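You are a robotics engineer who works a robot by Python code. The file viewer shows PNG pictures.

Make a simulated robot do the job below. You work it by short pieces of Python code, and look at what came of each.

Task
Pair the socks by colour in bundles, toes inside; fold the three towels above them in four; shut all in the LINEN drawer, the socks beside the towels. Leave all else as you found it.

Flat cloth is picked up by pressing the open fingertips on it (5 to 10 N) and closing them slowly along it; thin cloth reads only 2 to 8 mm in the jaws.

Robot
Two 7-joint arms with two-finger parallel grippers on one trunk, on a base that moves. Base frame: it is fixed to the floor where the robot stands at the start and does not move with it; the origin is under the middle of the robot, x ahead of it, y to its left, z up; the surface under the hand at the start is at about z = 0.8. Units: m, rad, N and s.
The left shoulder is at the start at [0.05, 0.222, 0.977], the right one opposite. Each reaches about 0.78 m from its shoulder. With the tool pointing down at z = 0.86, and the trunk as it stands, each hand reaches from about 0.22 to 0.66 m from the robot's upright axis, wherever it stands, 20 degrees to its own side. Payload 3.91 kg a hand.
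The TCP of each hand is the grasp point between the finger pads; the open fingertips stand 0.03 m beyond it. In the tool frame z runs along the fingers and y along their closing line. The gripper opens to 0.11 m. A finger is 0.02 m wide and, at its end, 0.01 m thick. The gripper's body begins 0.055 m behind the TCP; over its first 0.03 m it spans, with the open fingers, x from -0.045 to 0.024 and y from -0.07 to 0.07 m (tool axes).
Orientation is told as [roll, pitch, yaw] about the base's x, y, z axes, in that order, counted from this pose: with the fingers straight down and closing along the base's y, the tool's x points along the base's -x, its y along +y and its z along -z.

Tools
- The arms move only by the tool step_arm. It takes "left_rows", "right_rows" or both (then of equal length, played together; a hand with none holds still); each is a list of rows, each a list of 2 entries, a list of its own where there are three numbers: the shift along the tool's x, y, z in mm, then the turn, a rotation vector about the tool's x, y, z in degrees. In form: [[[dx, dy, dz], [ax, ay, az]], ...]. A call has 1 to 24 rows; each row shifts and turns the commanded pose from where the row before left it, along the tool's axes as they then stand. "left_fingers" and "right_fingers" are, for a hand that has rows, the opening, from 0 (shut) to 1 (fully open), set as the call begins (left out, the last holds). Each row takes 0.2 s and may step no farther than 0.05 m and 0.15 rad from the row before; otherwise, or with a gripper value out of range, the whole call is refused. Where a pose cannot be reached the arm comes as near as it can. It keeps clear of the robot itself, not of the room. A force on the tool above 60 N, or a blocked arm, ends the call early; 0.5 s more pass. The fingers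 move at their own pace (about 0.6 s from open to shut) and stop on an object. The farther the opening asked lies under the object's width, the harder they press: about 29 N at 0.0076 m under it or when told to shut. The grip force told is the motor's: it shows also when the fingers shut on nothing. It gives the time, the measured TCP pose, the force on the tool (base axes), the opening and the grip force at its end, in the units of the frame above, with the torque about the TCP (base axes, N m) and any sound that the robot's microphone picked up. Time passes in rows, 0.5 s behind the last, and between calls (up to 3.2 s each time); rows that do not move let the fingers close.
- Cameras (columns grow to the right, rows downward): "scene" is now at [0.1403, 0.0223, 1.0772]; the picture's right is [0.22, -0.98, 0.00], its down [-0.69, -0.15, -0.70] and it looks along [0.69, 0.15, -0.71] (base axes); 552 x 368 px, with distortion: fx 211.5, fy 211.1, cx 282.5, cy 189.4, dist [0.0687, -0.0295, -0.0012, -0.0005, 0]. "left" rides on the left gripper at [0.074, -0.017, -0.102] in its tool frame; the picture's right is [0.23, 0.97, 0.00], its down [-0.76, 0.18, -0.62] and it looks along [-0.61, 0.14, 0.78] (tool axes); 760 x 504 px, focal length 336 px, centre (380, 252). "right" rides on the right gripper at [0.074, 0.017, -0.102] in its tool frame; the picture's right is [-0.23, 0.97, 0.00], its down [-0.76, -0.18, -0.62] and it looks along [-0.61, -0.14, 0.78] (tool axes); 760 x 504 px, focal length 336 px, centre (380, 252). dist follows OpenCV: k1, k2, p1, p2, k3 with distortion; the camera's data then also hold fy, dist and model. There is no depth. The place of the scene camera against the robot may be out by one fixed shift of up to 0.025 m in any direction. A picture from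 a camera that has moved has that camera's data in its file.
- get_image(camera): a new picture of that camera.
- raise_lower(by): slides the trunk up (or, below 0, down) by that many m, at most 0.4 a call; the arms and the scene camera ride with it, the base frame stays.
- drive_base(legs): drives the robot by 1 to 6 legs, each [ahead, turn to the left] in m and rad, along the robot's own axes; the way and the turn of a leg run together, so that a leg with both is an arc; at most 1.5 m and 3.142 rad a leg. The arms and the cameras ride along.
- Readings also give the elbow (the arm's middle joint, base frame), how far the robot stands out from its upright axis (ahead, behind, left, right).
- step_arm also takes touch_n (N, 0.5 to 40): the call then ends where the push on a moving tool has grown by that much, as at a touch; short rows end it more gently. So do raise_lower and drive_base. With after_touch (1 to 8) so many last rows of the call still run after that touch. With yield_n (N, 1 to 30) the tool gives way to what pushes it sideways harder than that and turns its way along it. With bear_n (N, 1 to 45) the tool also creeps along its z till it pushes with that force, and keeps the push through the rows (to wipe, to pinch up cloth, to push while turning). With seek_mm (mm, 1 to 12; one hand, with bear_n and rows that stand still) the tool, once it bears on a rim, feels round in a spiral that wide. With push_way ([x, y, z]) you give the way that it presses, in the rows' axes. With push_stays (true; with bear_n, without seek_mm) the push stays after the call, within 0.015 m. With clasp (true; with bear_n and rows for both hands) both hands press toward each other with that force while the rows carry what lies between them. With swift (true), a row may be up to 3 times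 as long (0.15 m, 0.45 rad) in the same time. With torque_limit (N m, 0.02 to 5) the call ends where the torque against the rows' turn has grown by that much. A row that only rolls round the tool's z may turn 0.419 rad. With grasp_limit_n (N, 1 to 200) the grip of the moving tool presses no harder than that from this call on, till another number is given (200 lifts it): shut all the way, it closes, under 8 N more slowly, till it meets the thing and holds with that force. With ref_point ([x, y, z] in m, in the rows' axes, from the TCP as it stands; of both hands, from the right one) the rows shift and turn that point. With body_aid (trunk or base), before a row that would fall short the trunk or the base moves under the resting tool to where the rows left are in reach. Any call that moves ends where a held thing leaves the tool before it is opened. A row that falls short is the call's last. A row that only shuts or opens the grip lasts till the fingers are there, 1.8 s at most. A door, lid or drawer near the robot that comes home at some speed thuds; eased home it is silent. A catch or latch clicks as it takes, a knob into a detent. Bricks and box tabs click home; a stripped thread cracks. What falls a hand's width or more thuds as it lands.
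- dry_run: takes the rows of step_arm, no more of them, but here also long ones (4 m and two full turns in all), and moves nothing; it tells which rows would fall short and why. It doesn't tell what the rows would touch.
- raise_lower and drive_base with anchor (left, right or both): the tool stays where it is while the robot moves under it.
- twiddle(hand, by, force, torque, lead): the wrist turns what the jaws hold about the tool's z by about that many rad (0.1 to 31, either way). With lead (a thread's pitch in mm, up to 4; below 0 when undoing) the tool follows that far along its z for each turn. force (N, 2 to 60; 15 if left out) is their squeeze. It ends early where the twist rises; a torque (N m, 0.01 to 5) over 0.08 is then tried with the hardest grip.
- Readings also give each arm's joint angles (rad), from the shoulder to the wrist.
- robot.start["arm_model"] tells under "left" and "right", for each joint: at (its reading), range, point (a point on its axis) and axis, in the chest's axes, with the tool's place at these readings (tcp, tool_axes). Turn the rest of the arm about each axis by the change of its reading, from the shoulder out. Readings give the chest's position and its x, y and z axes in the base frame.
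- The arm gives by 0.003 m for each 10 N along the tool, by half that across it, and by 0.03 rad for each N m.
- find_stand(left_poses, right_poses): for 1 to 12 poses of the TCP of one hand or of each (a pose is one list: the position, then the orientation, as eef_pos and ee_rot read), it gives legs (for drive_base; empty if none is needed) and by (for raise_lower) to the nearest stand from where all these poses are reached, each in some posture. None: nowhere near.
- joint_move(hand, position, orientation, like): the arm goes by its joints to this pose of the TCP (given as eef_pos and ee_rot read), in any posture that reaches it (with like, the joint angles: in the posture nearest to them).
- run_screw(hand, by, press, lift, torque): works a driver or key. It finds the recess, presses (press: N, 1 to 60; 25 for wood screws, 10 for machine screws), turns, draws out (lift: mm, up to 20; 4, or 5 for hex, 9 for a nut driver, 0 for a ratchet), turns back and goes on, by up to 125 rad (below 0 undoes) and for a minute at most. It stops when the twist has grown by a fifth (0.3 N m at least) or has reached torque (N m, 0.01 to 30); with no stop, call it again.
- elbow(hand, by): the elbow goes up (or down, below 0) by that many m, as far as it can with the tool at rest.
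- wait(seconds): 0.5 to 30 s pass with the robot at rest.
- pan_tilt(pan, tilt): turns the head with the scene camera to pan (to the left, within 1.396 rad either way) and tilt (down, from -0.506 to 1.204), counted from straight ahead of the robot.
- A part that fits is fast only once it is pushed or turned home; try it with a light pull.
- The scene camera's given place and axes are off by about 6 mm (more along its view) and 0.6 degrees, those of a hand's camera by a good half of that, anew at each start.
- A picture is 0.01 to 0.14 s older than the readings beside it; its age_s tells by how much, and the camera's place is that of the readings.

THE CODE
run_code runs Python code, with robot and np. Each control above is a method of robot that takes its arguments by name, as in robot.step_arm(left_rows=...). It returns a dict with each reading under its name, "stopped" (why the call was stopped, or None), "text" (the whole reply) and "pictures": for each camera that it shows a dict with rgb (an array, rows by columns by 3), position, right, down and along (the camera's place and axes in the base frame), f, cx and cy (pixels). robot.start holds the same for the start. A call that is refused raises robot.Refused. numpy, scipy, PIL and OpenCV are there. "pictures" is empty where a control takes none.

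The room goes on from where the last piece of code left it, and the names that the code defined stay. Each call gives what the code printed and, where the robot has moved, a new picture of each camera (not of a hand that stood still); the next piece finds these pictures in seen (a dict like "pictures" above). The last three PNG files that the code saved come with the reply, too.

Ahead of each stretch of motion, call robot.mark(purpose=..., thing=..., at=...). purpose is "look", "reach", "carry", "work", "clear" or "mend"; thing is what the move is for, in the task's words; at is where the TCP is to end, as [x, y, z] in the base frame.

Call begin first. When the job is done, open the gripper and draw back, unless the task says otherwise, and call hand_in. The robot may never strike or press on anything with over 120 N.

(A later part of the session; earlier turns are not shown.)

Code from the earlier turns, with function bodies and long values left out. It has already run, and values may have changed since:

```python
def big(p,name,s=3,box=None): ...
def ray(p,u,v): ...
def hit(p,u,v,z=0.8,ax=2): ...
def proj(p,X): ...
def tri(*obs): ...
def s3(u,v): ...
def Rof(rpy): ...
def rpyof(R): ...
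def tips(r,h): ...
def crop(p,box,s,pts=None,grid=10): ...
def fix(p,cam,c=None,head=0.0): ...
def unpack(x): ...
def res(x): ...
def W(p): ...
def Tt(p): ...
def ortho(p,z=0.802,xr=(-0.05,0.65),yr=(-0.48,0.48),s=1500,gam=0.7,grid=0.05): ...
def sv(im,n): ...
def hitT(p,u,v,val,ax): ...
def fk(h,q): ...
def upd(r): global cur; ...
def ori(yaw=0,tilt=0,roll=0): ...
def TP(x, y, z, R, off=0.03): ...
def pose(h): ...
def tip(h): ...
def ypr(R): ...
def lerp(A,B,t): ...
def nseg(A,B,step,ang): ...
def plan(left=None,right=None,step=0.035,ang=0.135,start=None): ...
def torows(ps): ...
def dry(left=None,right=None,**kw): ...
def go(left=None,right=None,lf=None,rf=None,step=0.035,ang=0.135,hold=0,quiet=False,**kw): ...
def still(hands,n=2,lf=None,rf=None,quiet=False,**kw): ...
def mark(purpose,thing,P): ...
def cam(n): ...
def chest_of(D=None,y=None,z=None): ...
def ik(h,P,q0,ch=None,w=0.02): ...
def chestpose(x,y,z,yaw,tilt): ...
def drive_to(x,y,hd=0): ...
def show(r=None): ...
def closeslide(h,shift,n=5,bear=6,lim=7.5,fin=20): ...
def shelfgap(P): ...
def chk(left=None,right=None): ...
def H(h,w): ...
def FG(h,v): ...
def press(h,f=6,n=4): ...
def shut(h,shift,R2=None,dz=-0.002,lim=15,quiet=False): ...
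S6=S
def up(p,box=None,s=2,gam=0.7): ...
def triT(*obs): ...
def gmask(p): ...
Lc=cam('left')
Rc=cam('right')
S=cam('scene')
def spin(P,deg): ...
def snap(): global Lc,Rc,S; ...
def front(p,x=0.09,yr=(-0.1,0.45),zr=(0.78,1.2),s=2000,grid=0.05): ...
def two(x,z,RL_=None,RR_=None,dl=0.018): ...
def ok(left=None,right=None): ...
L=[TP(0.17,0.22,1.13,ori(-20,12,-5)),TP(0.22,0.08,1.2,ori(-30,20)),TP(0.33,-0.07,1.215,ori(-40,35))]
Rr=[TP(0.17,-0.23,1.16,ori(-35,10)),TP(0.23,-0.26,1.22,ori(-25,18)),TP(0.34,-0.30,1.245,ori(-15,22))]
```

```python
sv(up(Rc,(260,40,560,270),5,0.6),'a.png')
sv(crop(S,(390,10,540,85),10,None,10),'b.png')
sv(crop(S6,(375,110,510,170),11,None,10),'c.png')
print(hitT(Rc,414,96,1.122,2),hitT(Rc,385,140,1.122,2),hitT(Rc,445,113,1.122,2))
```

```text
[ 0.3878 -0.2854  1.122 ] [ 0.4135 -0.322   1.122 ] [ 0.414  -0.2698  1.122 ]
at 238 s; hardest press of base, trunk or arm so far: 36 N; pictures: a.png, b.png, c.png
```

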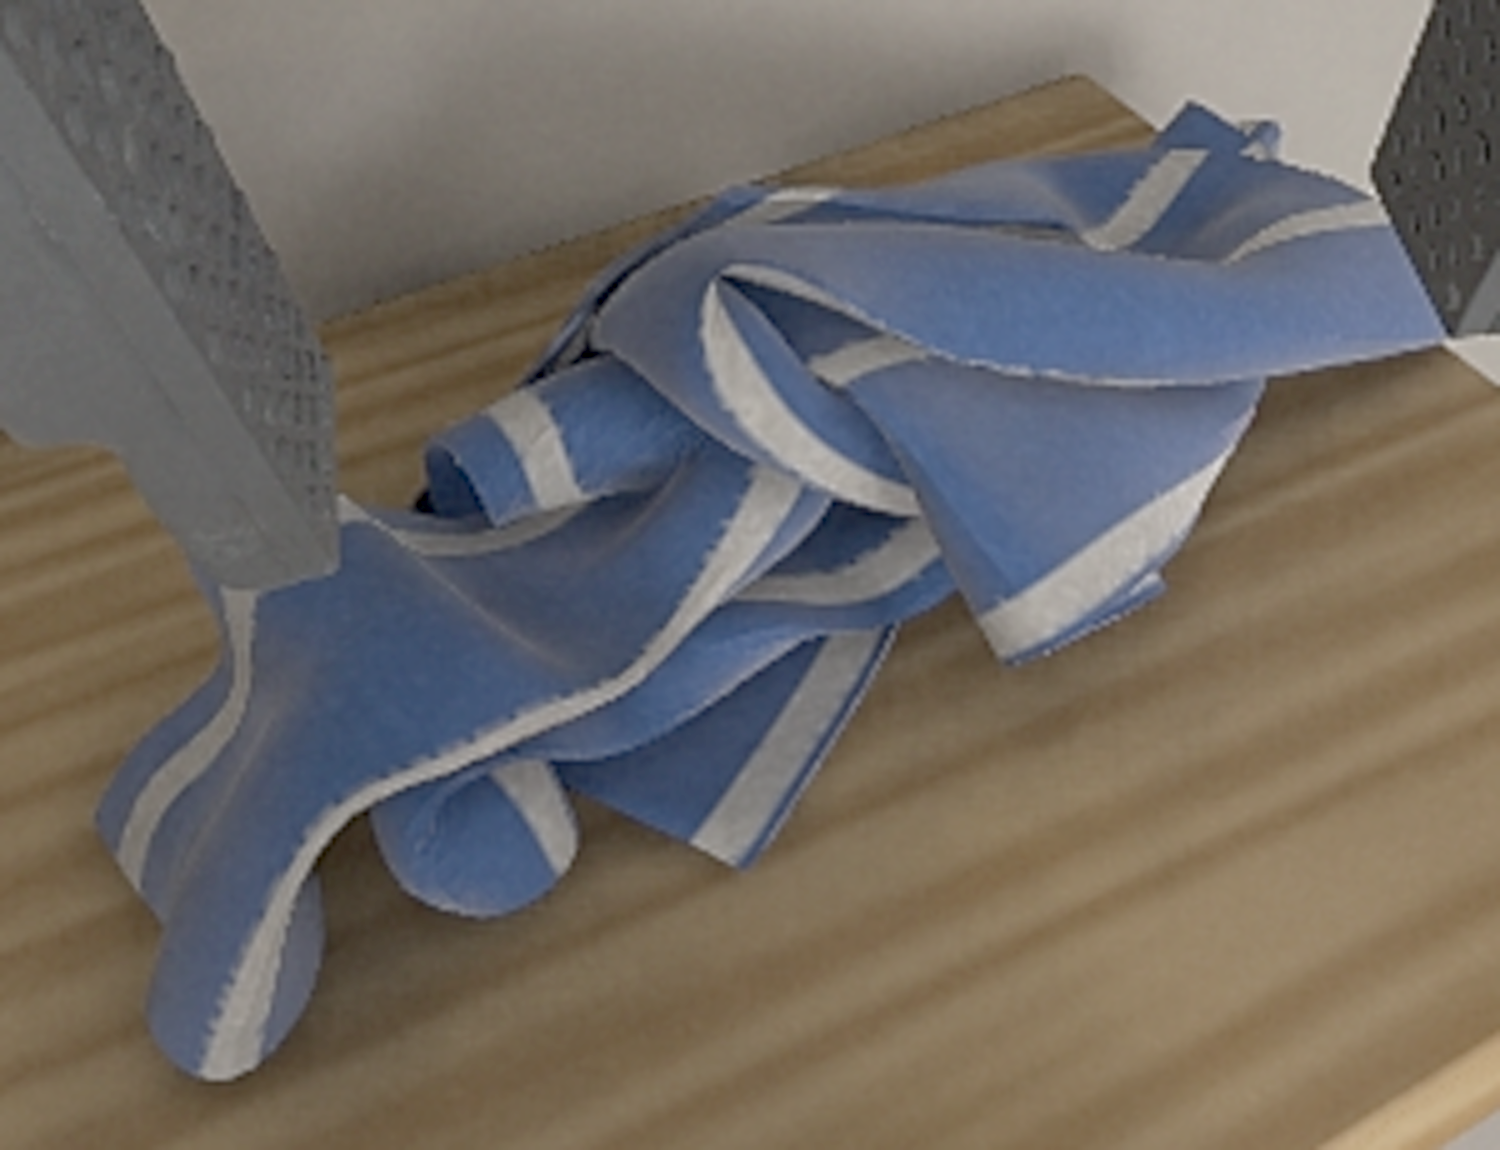

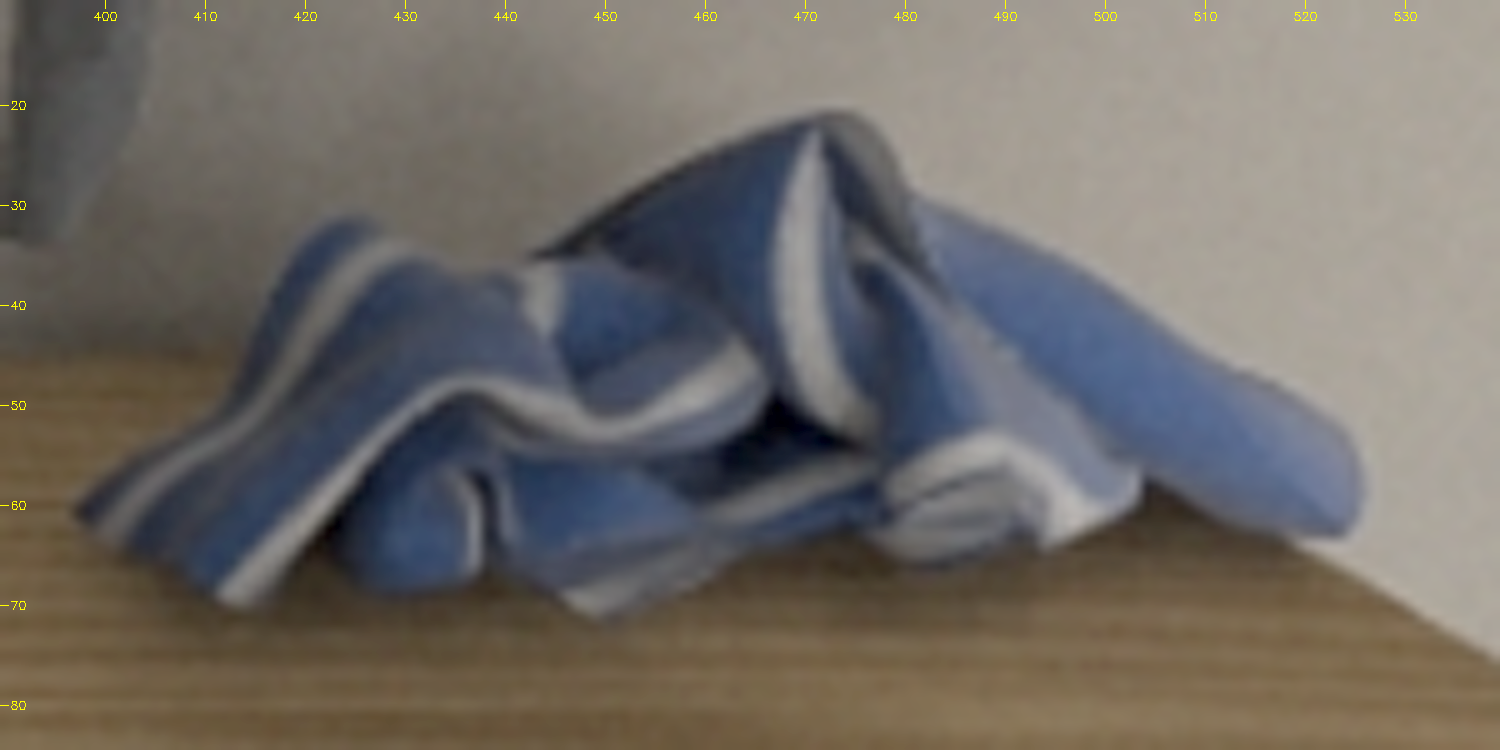

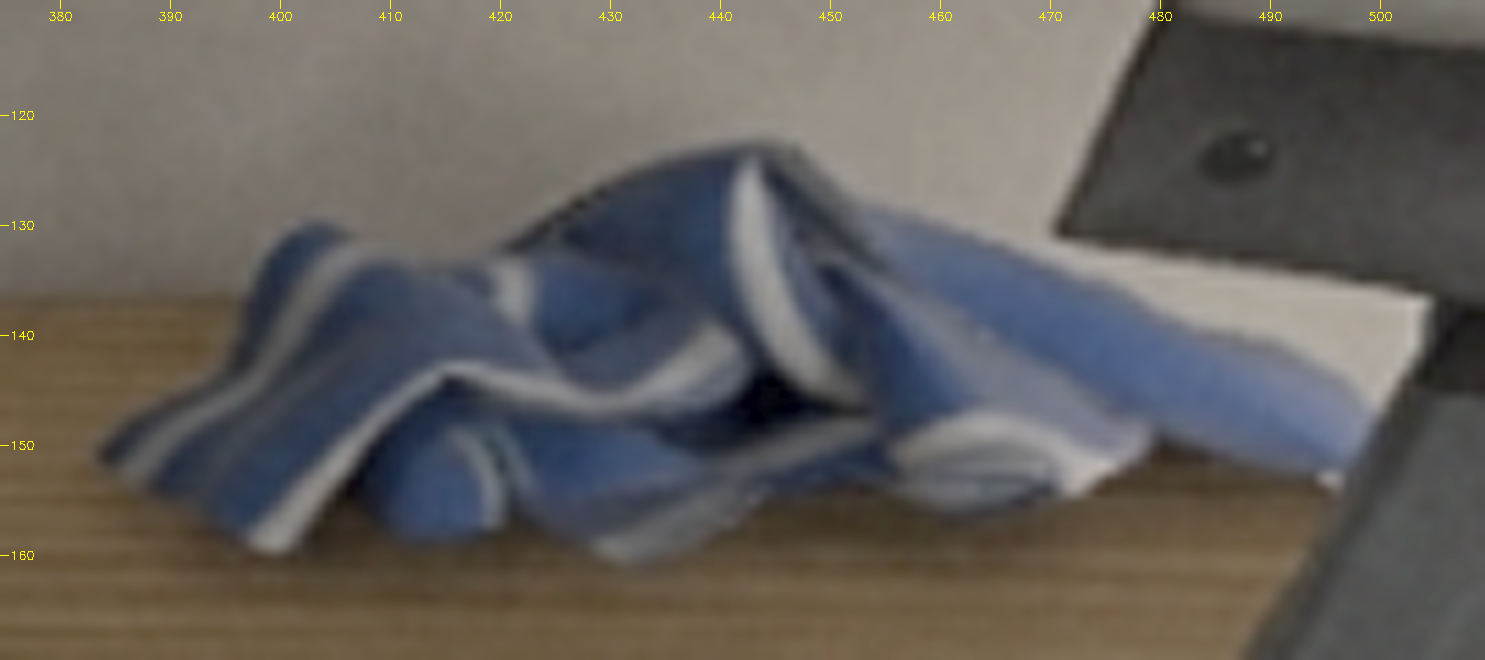

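```python
still(['right'],2,rf=0.3,quiet=True)
Rc=cam('right');sv(up(Rc,(220,110,420,280),7,0.6),'a.png')
sv(ortho(Rc,z=1.128,xr=(0.34,0.56),yr=(-0.52,-0.24),s=4000,grid=0.02),'b.png')
```

```text
at 239 s; hardest press of base, trunk or arm so far: 36 N; pictures: scene, right, a.png, b.png
```

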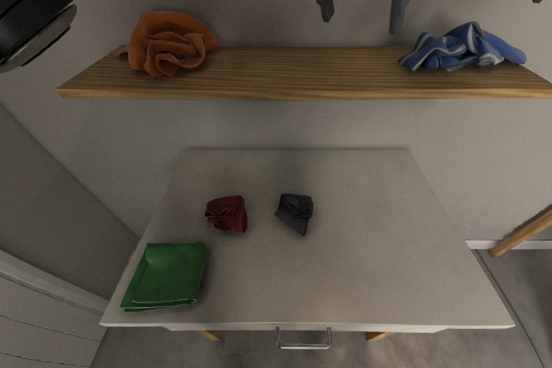

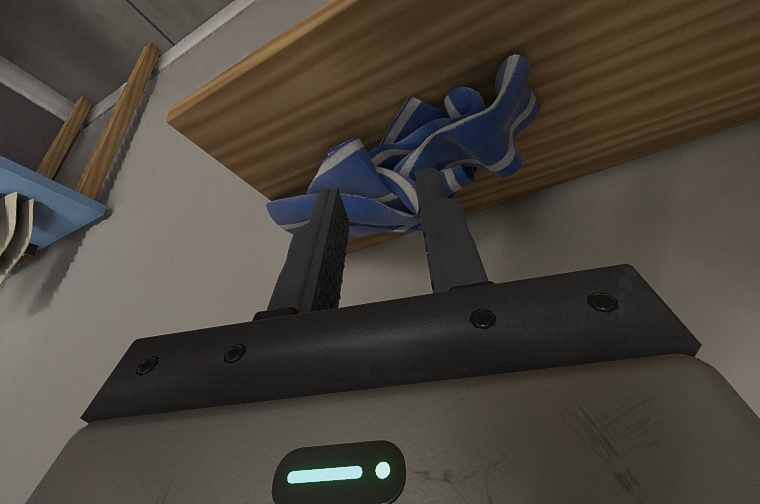

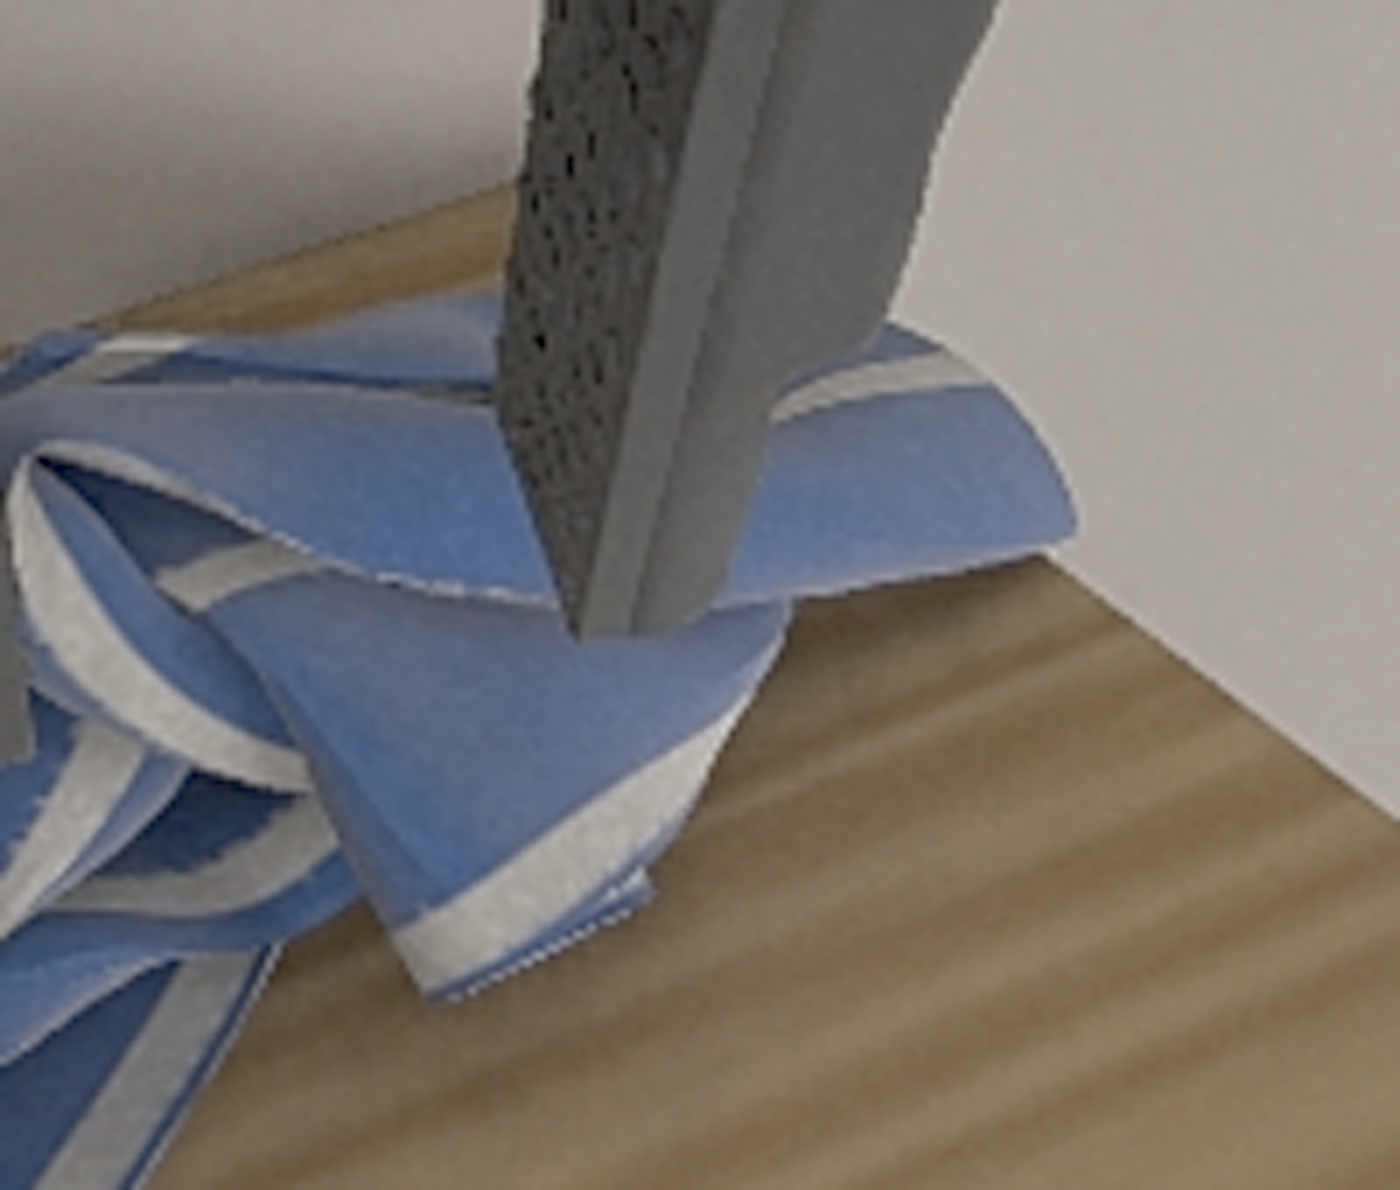

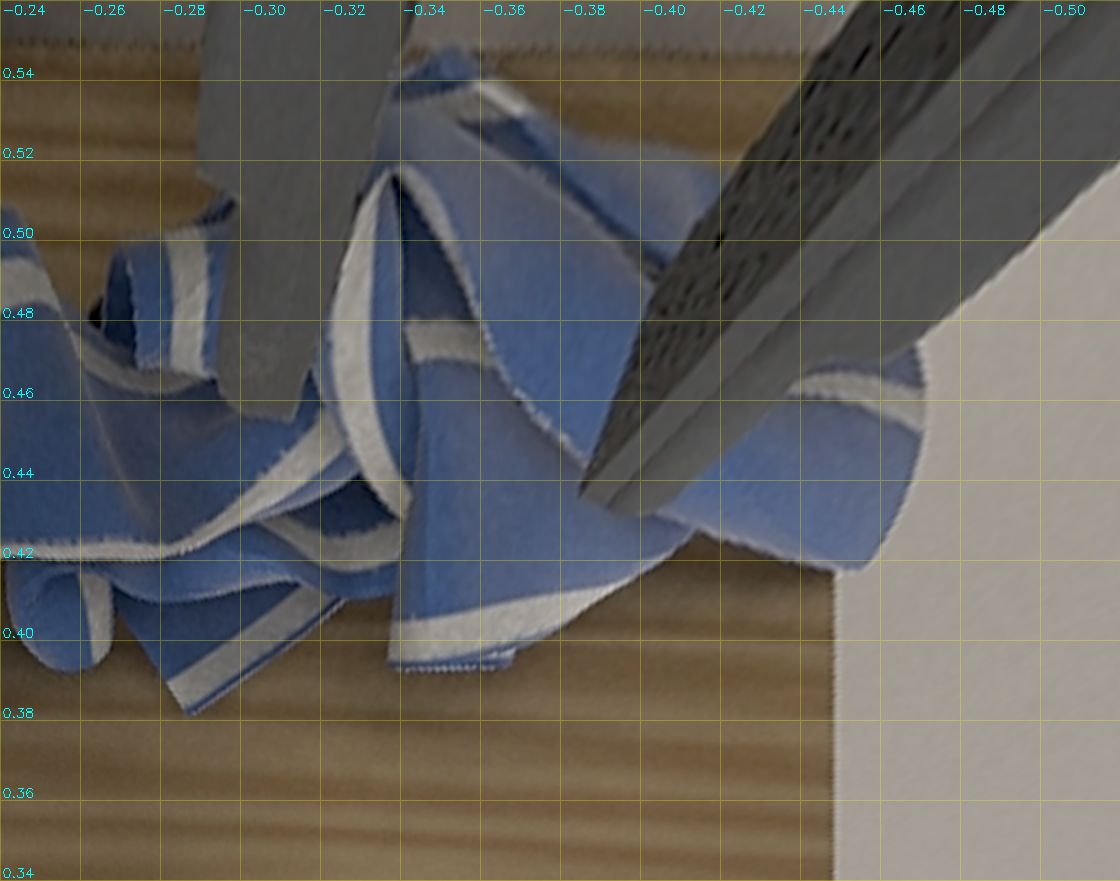

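```python
Rt=ori(-84,23,2)
Rr=[TP(0.36,-0.297,1.17,Rt),TP(0.370,-0.297,1.1305,Rt),TP(0.393,-0.296,1.1305,Rt)]
L=[TP(0.2,0.1,1.17,ori(5,5)),TP(0.18,0.13,1.15,ori(20,-5)),TP(0.17,0.14,1.14,ori(25,-8))]
ok(L,Rr)
mark('reach','blue towel (corner)',Rr[-1])
go(L,Rr,rf=0.37,lf=0.7,step=[0.035,0.015,0.008],quiet=True)
sv(cam('right')['rgb'],'a.png')
go(None,[TP(0.393,-0.296,1.125,Rt)],step=0.003,hold=1)
```

```text
shelf gap {'left': np.float64(0.077), 'right': np.float64(0.005)} DRY every row is in reach
rows 3
t 243.4 stopped: None
  left tip [0.1692 0.1394 1.1412] ypr [25.  -7.9  0.1] F [-1.1, -1.3, -0.1] w 0.0773 g 0.0 q [1.81, 0.54, -1.45, 1.69, 1.95, -1.78, 1.65] elb [0.07 0.4  1.29]
  right tip [ 0.3933 -0.2967  1.1267] ypr [-84.1  23.    2.1] F [0.1, 1.5, 3.3] w 0.0411 g 0.1 q [1.92, 0.36, -2.09, 0.68, -1.47, 1.61, -1.45] elb [ 0.09 -0.27  1.31]
at 243 s; hardest press of base, trunk or arm so far: 36 N; pictures: scene, right, left, a.png
```

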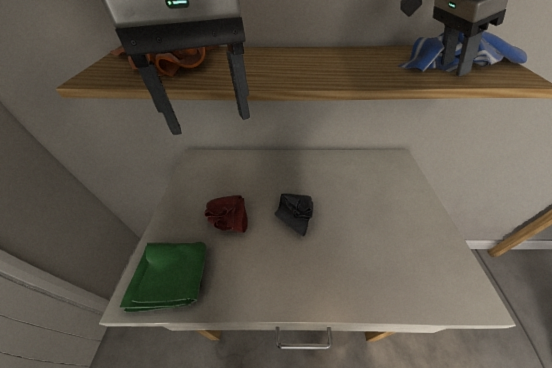

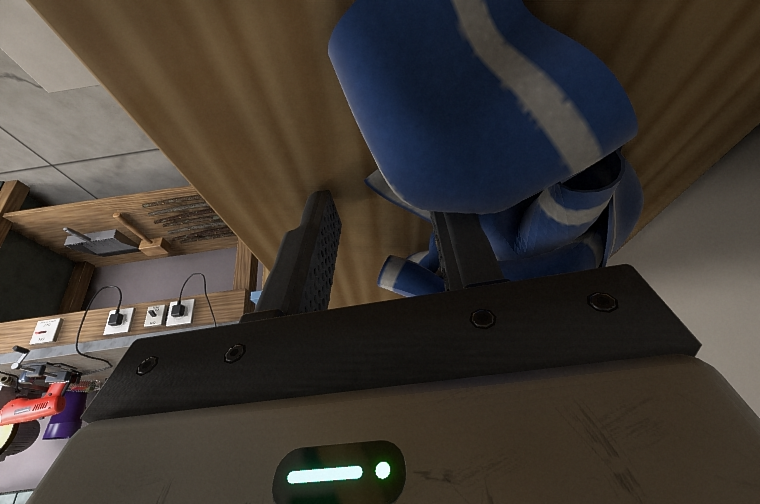

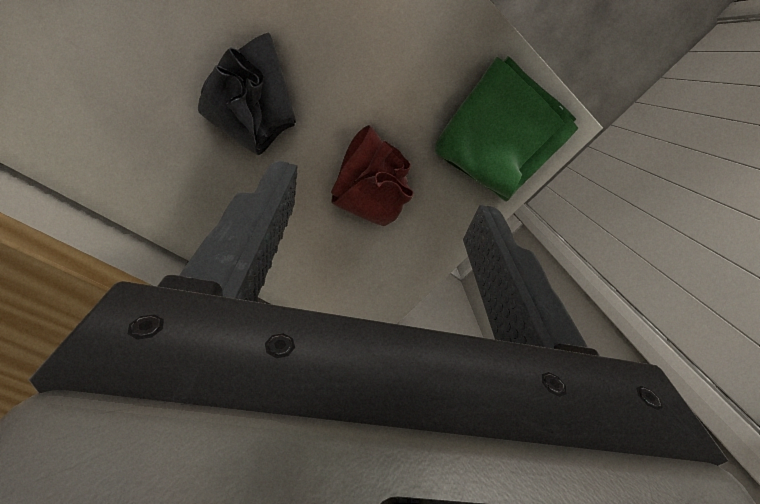

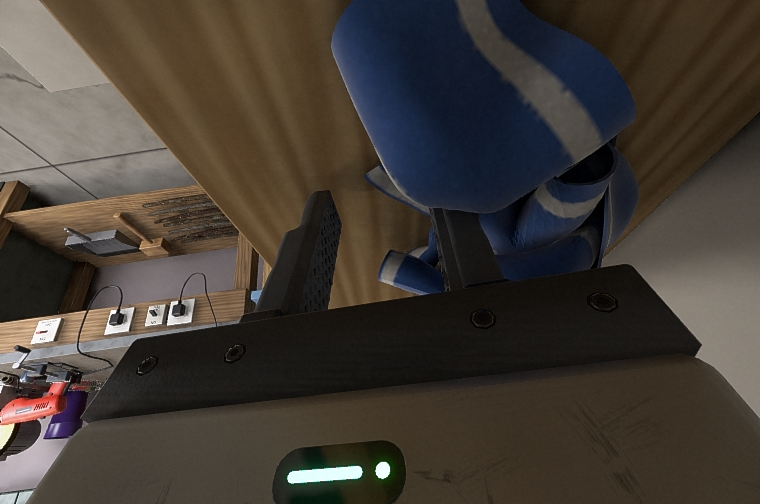

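```python
shut('right',np.array([0.004,0.0]),ori(-84,23,2),dz=-0.002,lim=25)
sv(cam('right')['rgb'],'a.png')
t=tip('right')
Rr=[TP(0.37,-0.295,1.14,ori(-84,22,2)),TP(0.32,-0.285,1.2,ori(-84,15,6))]
ok(None,Rr)
mark('carry','blue towel',TP(0.15,-0.15,1.3,ori(-120,0,0)))
go(None,Rr,step=0.02)
```

```text
rows 10
t 246.5 stopped: None
  left tip [0.1687 0.1394 1.1414] ypr [25.  -7.9  0. ] F [-1.0, -1.2, -0.3] w 0.0773 g 0.1 q [1.81, 0.54, -1.45, 1.69, 1.95, -1.78, 1.65] elb [0.07 0.4  1.29]
  right tip [ 0.3959 -0.2968  1.1271] ypr [-84.   23.2   2. ] F [-1.2, -0.6, 6.2] w 0.0 g 22.3 q [1.9, 0.34, -2.09, 0.63, -1.47, 1.61, -1.47] elb [ 0.1  -0.26  1.31]
shelf gap {'right': np.float64(0.001)} DRY every row is in reach
rows 7
t 248.4 stopped: None
  left tip [0.1696 0.1392 1.1411] ypr [25.  -8.   0.1] F [-0.8, -0.8, -0.4] w 0.0773 g 0.1 q [1.81, 0.54, -1.45, 1.7, 1.95, -1.78, 1.65] elb [0.07 0.4  1.29]
  right tip [ 0.3217 -0.2854  1.1956] ypr [-84.   14.9   6.1] F [1.5, 1.3, -1.1] w 0.0 g 23.2 q [2.19, 0.65, -2.05, 1.19, -1.38, 1.67, -1.26] elb [ 0.03 -0.34  1.37]
at 248 s; hardest press of base, trunk or arm so far: 36 N; pictures: scene, right, a.png
```

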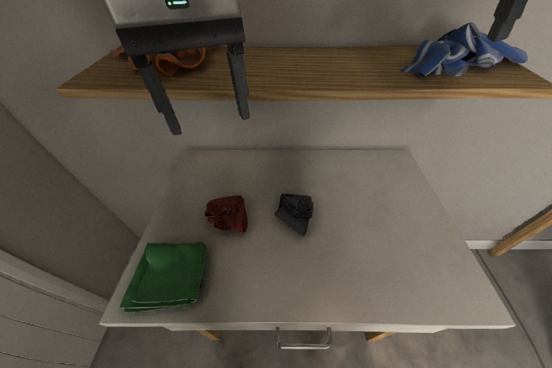

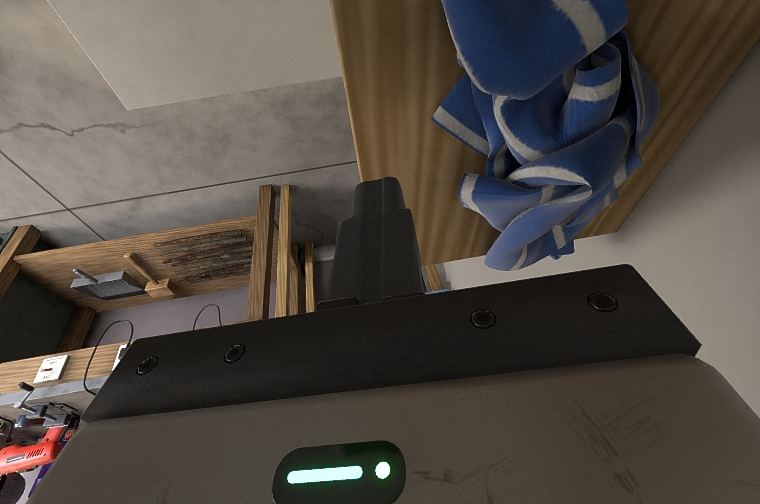

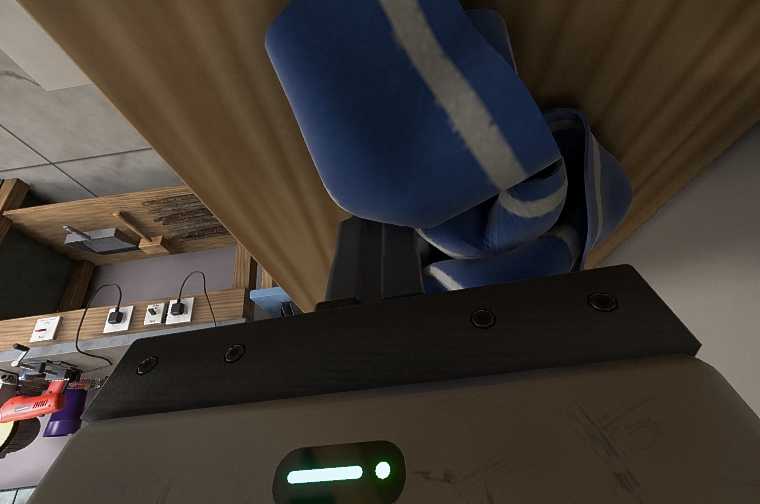

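```python
snap()
sv(ortho(Rc,z=1.123,xr=(0.32,0.48),yr=(-0.38,-0.2),s=5500,grid=0.01),'a.png')
sv(crop(Rc,(400,40,600,220),5,None,20),'b.png')
```

```text
at 248 s; hardest press of base, trunk or arm so far: 36 N; pictures: a.png, b.png
```

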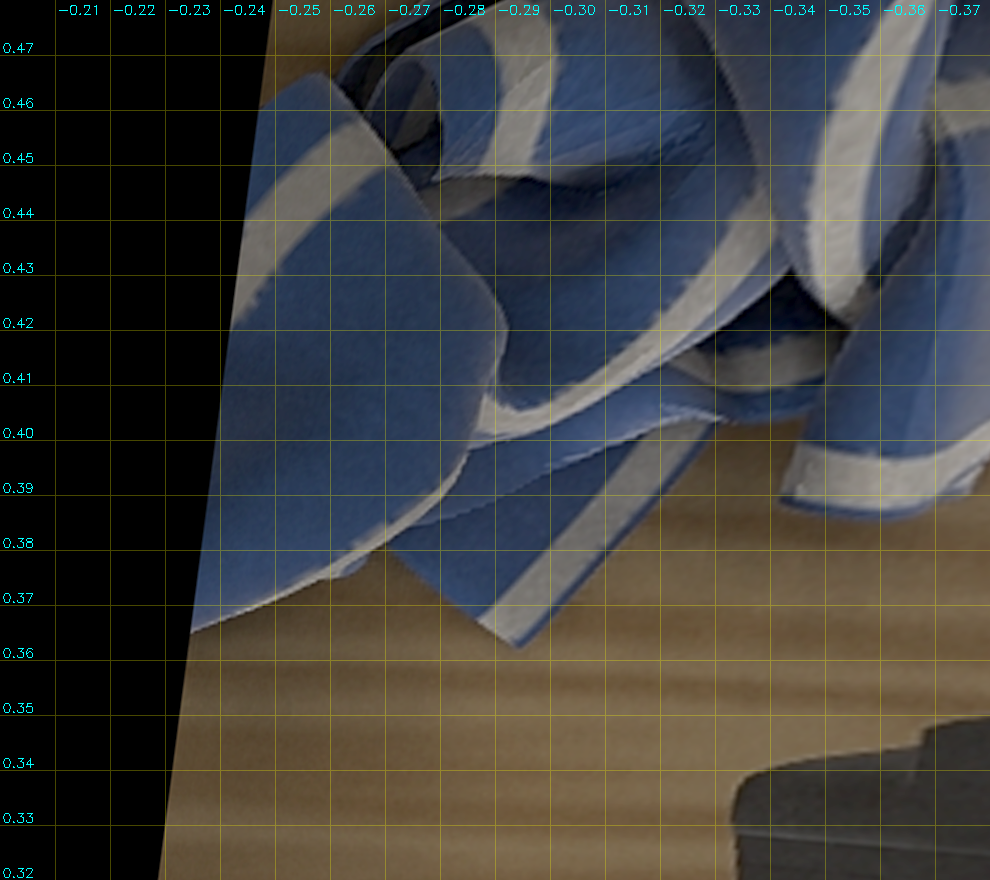

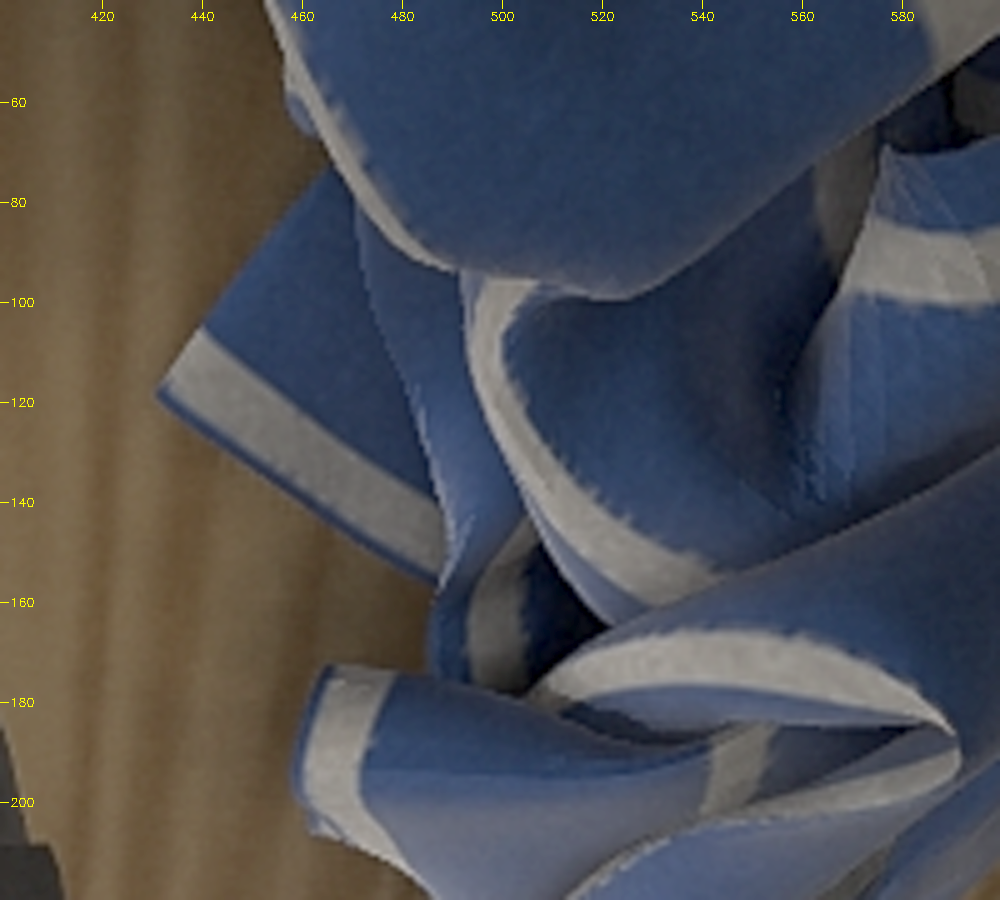

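```python
Rt=ori(-82,15,3);g=(0.380,-0.302)
Rr=[TP(g[0]-0.008,g[1],1.15,Rt),TP(g[0]-0.002,g[1],1.131,Rt),TP(*g,1.1235,Rt)]
ok(None,Rr)
mark('mend','blue towel (corner)',Rr[-1])
go(None,Rr,rf=0.08,step=[0.03,0.012,0.003],hold=1,grasp_limit_n=200)
sv(cam('right')['rgb'],'a.png')
t=tip('right')
go(None,[TP(t[0],t[1],t[2]+0.0008,Rt)],rf=0.46,hold=3)
```

```text
shelf gap {'right': np.float64(0.0)} DRY every row is in reach
rows 9
t 250.8 stopped: None
  left tip [0.1693 0.1394 1.1411] ypr [25.  -7.9  0.1] F [-1.1, -0.4, 0.5] w 0.0773 g 0.0 q [1.81, 0.54, -1.45, 1.7, 1.95, -1.78, 1.65] elb [0.07 0.4  1.29]
  right tip [ 0.3794 -0.3009  1.1256] ypr [-81.8  14.9   3. ] F [0.7, 0.1, 3.1] w 0.0081 g 0.1 q [1.96, 0.49, -2.05, 0.81, -1.39, 1.58, -1.47] elb [ 0.08 -0.3   1.32]
rows 4
t 251.7 stopped: None
  left tip [0.1694 0.1394 1.1411] ypr [25.  -7.9  0.1] F [-1.1, -0.3, 0.3] w 0.0773 g 0.0 q [1.81, 0.54, -1.45, 1.7, 1.95, -1.78, 1.65] elb [0.07 0.4  1.29]
  right tip [ 0.3799 -0.3014  1.1265] ypr [-82.4  14.8   2.8] F [1.3, 1.1, 3.3] w 0.0503 g 0.0 q [1.95, 0.48, -2.05, 0.79, -1.39, 1.58, -1.47] elb [ 0.08 -0.3   1.32]
at 252 s; hardest press of base, trunk or arm so far: 36 N; pictures: scene, right, a.png
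```

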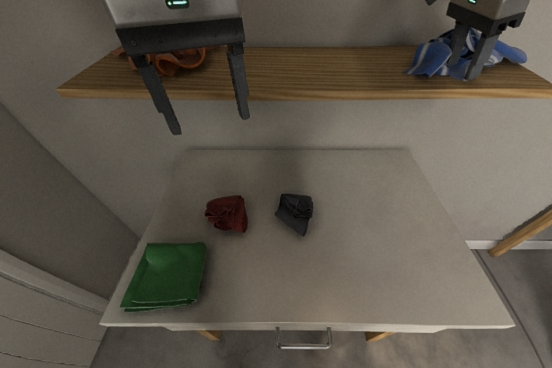

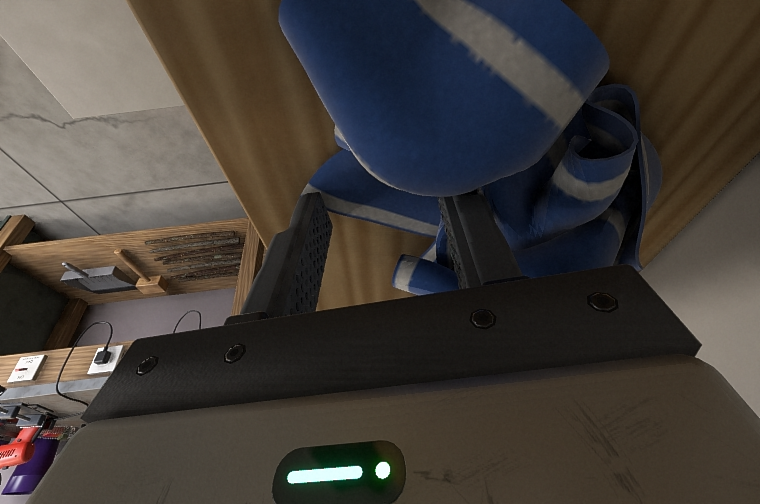

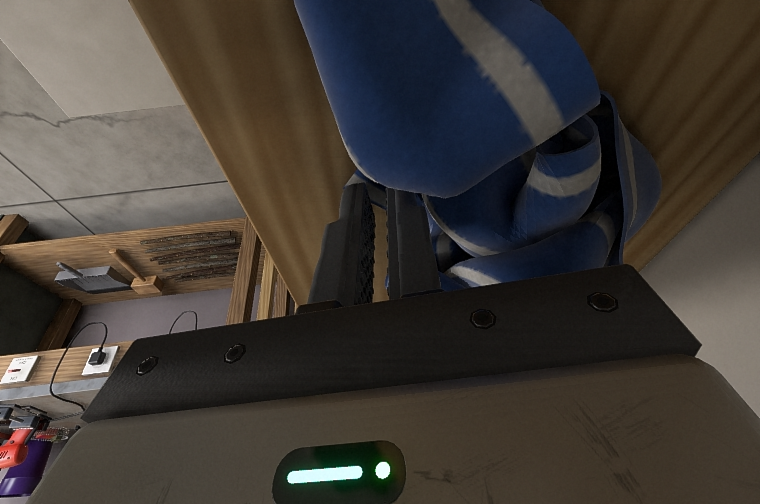

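```python
t=tip('right')
go(None,[TP(t[0]-0.005,t[1]-0.0007,t[2]-0.0002,ori(-82,15,3))],rf=0.36,hold=1,quiet=True)
t=tip('right')
go(None,[TP(t[0],t[1],t[2]-0.0028,ori(-82,15,0))],hold=2)
shut('right',np.array([0.004,0.0005]),ori(-82,15,0),dz=-0.0005,lim=25)
```

```text
rows 3
t 253.6 stopped: None
  left tip [0.1689 0.1395 1.1413] ypr [25.  -7.9  0. ] F [-1.5, -0.5, 0.4] w 0.0773 g 0.0 q [1.81, 0.54, -1.45, 1.7, 1.95, -1.78, 1.65] elb [0.07 0.4  1.29]
  right tip [ 0.3751 -0.3019  1.1255] ypr [-82.1  15.1   0.3] F [0.1, 1.5, 6.3] w 0.0374 g 0.9 q [1.94, 0.46, -2.05, 0.74, -1.38, 1.63, -1.5] elb [ 0.08 -0.29  1.32]
rows 10
t 255.7 stopped: None
  left tip [0.1687 0.1394 1.1414] ypr [25.  -7.9  0. ] F [-1.5, -0.4, 0.7] w 0.0773 g 0.0 q [1.81, 0.54, -1.45, 1.7, 1.95, -1.78, 1.65] elb [0.07 0.4  1.29]
  right tip [ 0.3778 -0.3016  1.1255] ypr [-82.2  15.1  -0.1] F [-1.3, 0.6, 7.9] w 0.0026 g 29.3 q [1.92, 0.43, -2.05, 0.69, -1.38, 1.64, -1.52] elb [ 0.09 -0.29  1.32]
at 256 s; hardest press of base, trunk or arm so far: 36 N; pictures: scene, right
```

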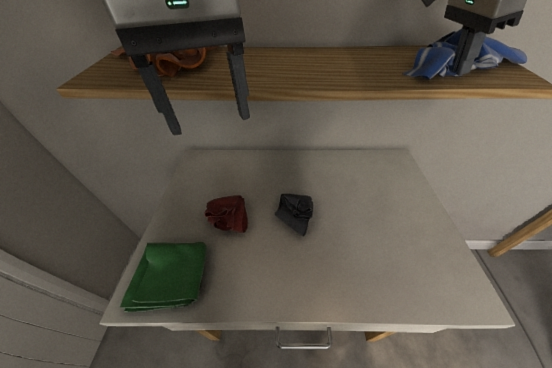

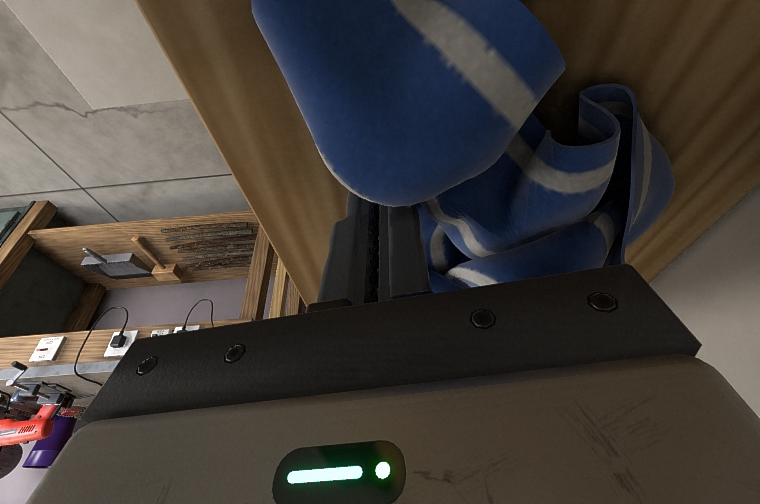

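```python
Rr=[TP(0.355,-0.30,1.16,ori(-82,14,3)),TP(0.31,-0.27,1.27,ori(-85,0,15))]
ok(None,Rr)
mark('carry','blue towel',TP(0.15,-0.15,1.3,ori(-120,0,0)))
go(None,Rr,step=0.025)
```

```text
shelf gap {'right': np.float64(0.002)} DRY every row is in reach
rows 7
t 257.7 stopped: None
  left tip [0.1698 0.1391 1.141 ] ypr [25.  -8.   0.1] F [-0.8, -1.0, 0.7] w 0.0773 g 0.1 q [1.81, 0.54, -1.45, 1.69, 1.95, -1.78, 1.65] elb [0.07 0.4  1.29]
  right tip [ 0.3109 -0.2715  1.2659] ypr [-84.8  -0.4  14.6] F [0.2, 0.8, -0.3] w 0.0022 g 29.3 q [2.29, 0.75, -1.92, 1.16, -1.23, 1.67, -1.27] elb [ 0.   -0.37  1.37]
at 258 s; hardest press of base, trunk or arm so far: 36 N; pictures: scene, right
```

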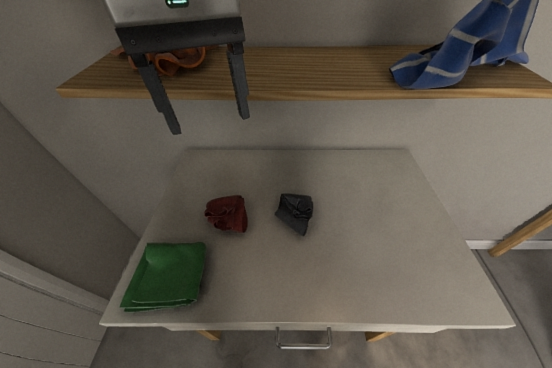

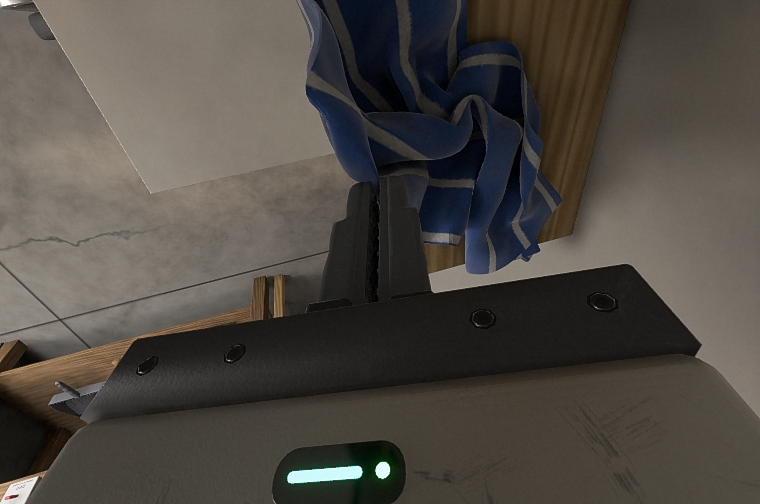

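```python
Rr=[TP(0.26,-0.23,1.35,ori(-88,-18,22)),TP(0.15,-0.19,1.37,ori(-90,-30,8))]
ok(None,Rr)
go(None,Rr,step=0.018,hold=3)
snap();sv(crop(S,(330,0,552,330),3.2,None,20),'a.png')
```

```text
shelf gap {'right': np.float64(0.142)} DRY every row is in reach
rows 16
t 261.6 stopped: None
  left tip [0.1696 0.1392 1.1411] ypr [25.  -7.9  0.1] F [-0.9, -0.5, 0.5] w 0.0773 g 0.0 q [1.81, 0.54, -1.45, 1.69, 1.95, -1.78, 1.65] elb [0.07 0.4  1.29]
  right tip [ 0.15   -0.1899  1.3699] ypr [-89.9 -30.1   8. ] F [1.2, 1.2, -0.1] w 0.0022 g 29.1 q [2.49, 0.99, -1.68, 1.47, -0.74, 1.8, -0.74] elb [-0.06 -0.42  1.37]
at 262 s; hardest press of base, trunk or arm so far: 36 N; pictures: scene, right, a.png
```

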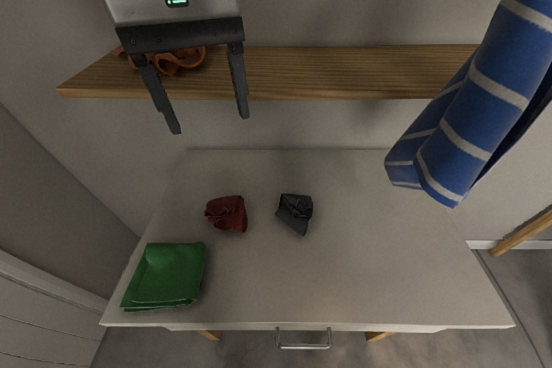

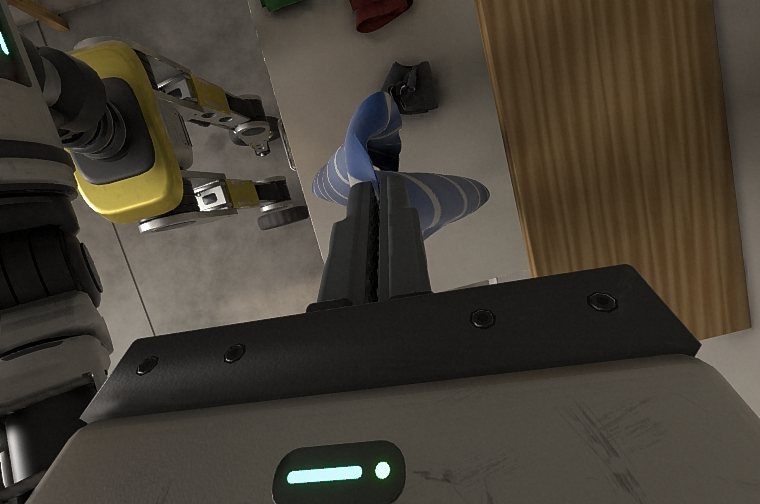

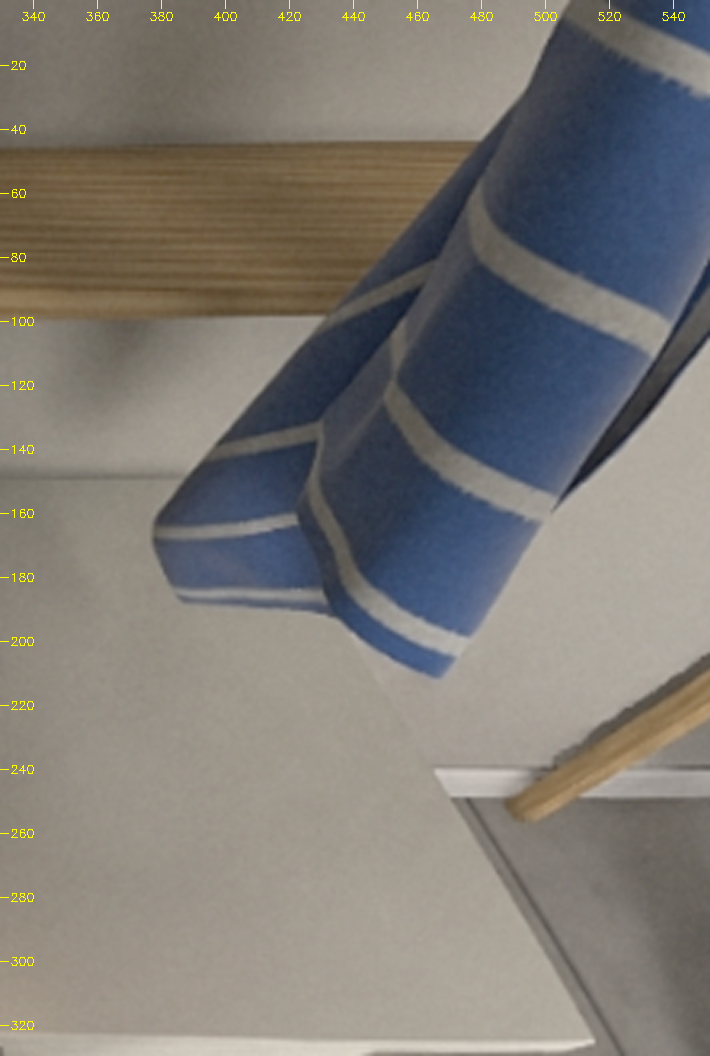

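```python
L=[TP(0.16,0.12,1.12,ori(65,-45,0)),TP(0.14,0.03,1.10,ori(98,-82,0))]
ok(L)
mark('reach','blue towel (second corner)',L[-1])
go(L,lf=0.75,step=0.03)
upd(robot.pan_tilt(pan=-0.45,tilt=0.7))
snap();sv(crop(S,(250,0,500,330),3.2,None,20),'a.png');sv(crop(Lc,(230,0,560,300),3.2,None,20),'b.png');sv(crop(Rc,(280,60,520,280),4,None,20),'c.png')
```

```text
shelf gap {'left': np.float64(0.062)} DRY every row is in reach
rows 14
t 268.8 stopped: None
  left tip [0.1406 0.0302 1.1001] ypr [100.4 -81.9   2.1] F [1.1, 3.6, 1.2] w 0.0825 g 0.1 q [1.02, 0.97, -1.3, 2.17, 2.28, -0.32, 2.06] elb [-0.03  0.5   1.14]
  right tip [ 0.1503 -0.1899  1.3698] ypr [-89.8 -30.1   8.1] F [0.5, 1.0, -0.7] w 0.0022 g 28.7 q [2.49, 0.99, -1.68, 1.47, -0.74, 1.79, -0.74] elb [-0.06 -0.42  1.37]
at 271 s; hardest press of base, trunk or arm so far: 36 N; pictures: scene, left, a.png, b.png, c.png
```

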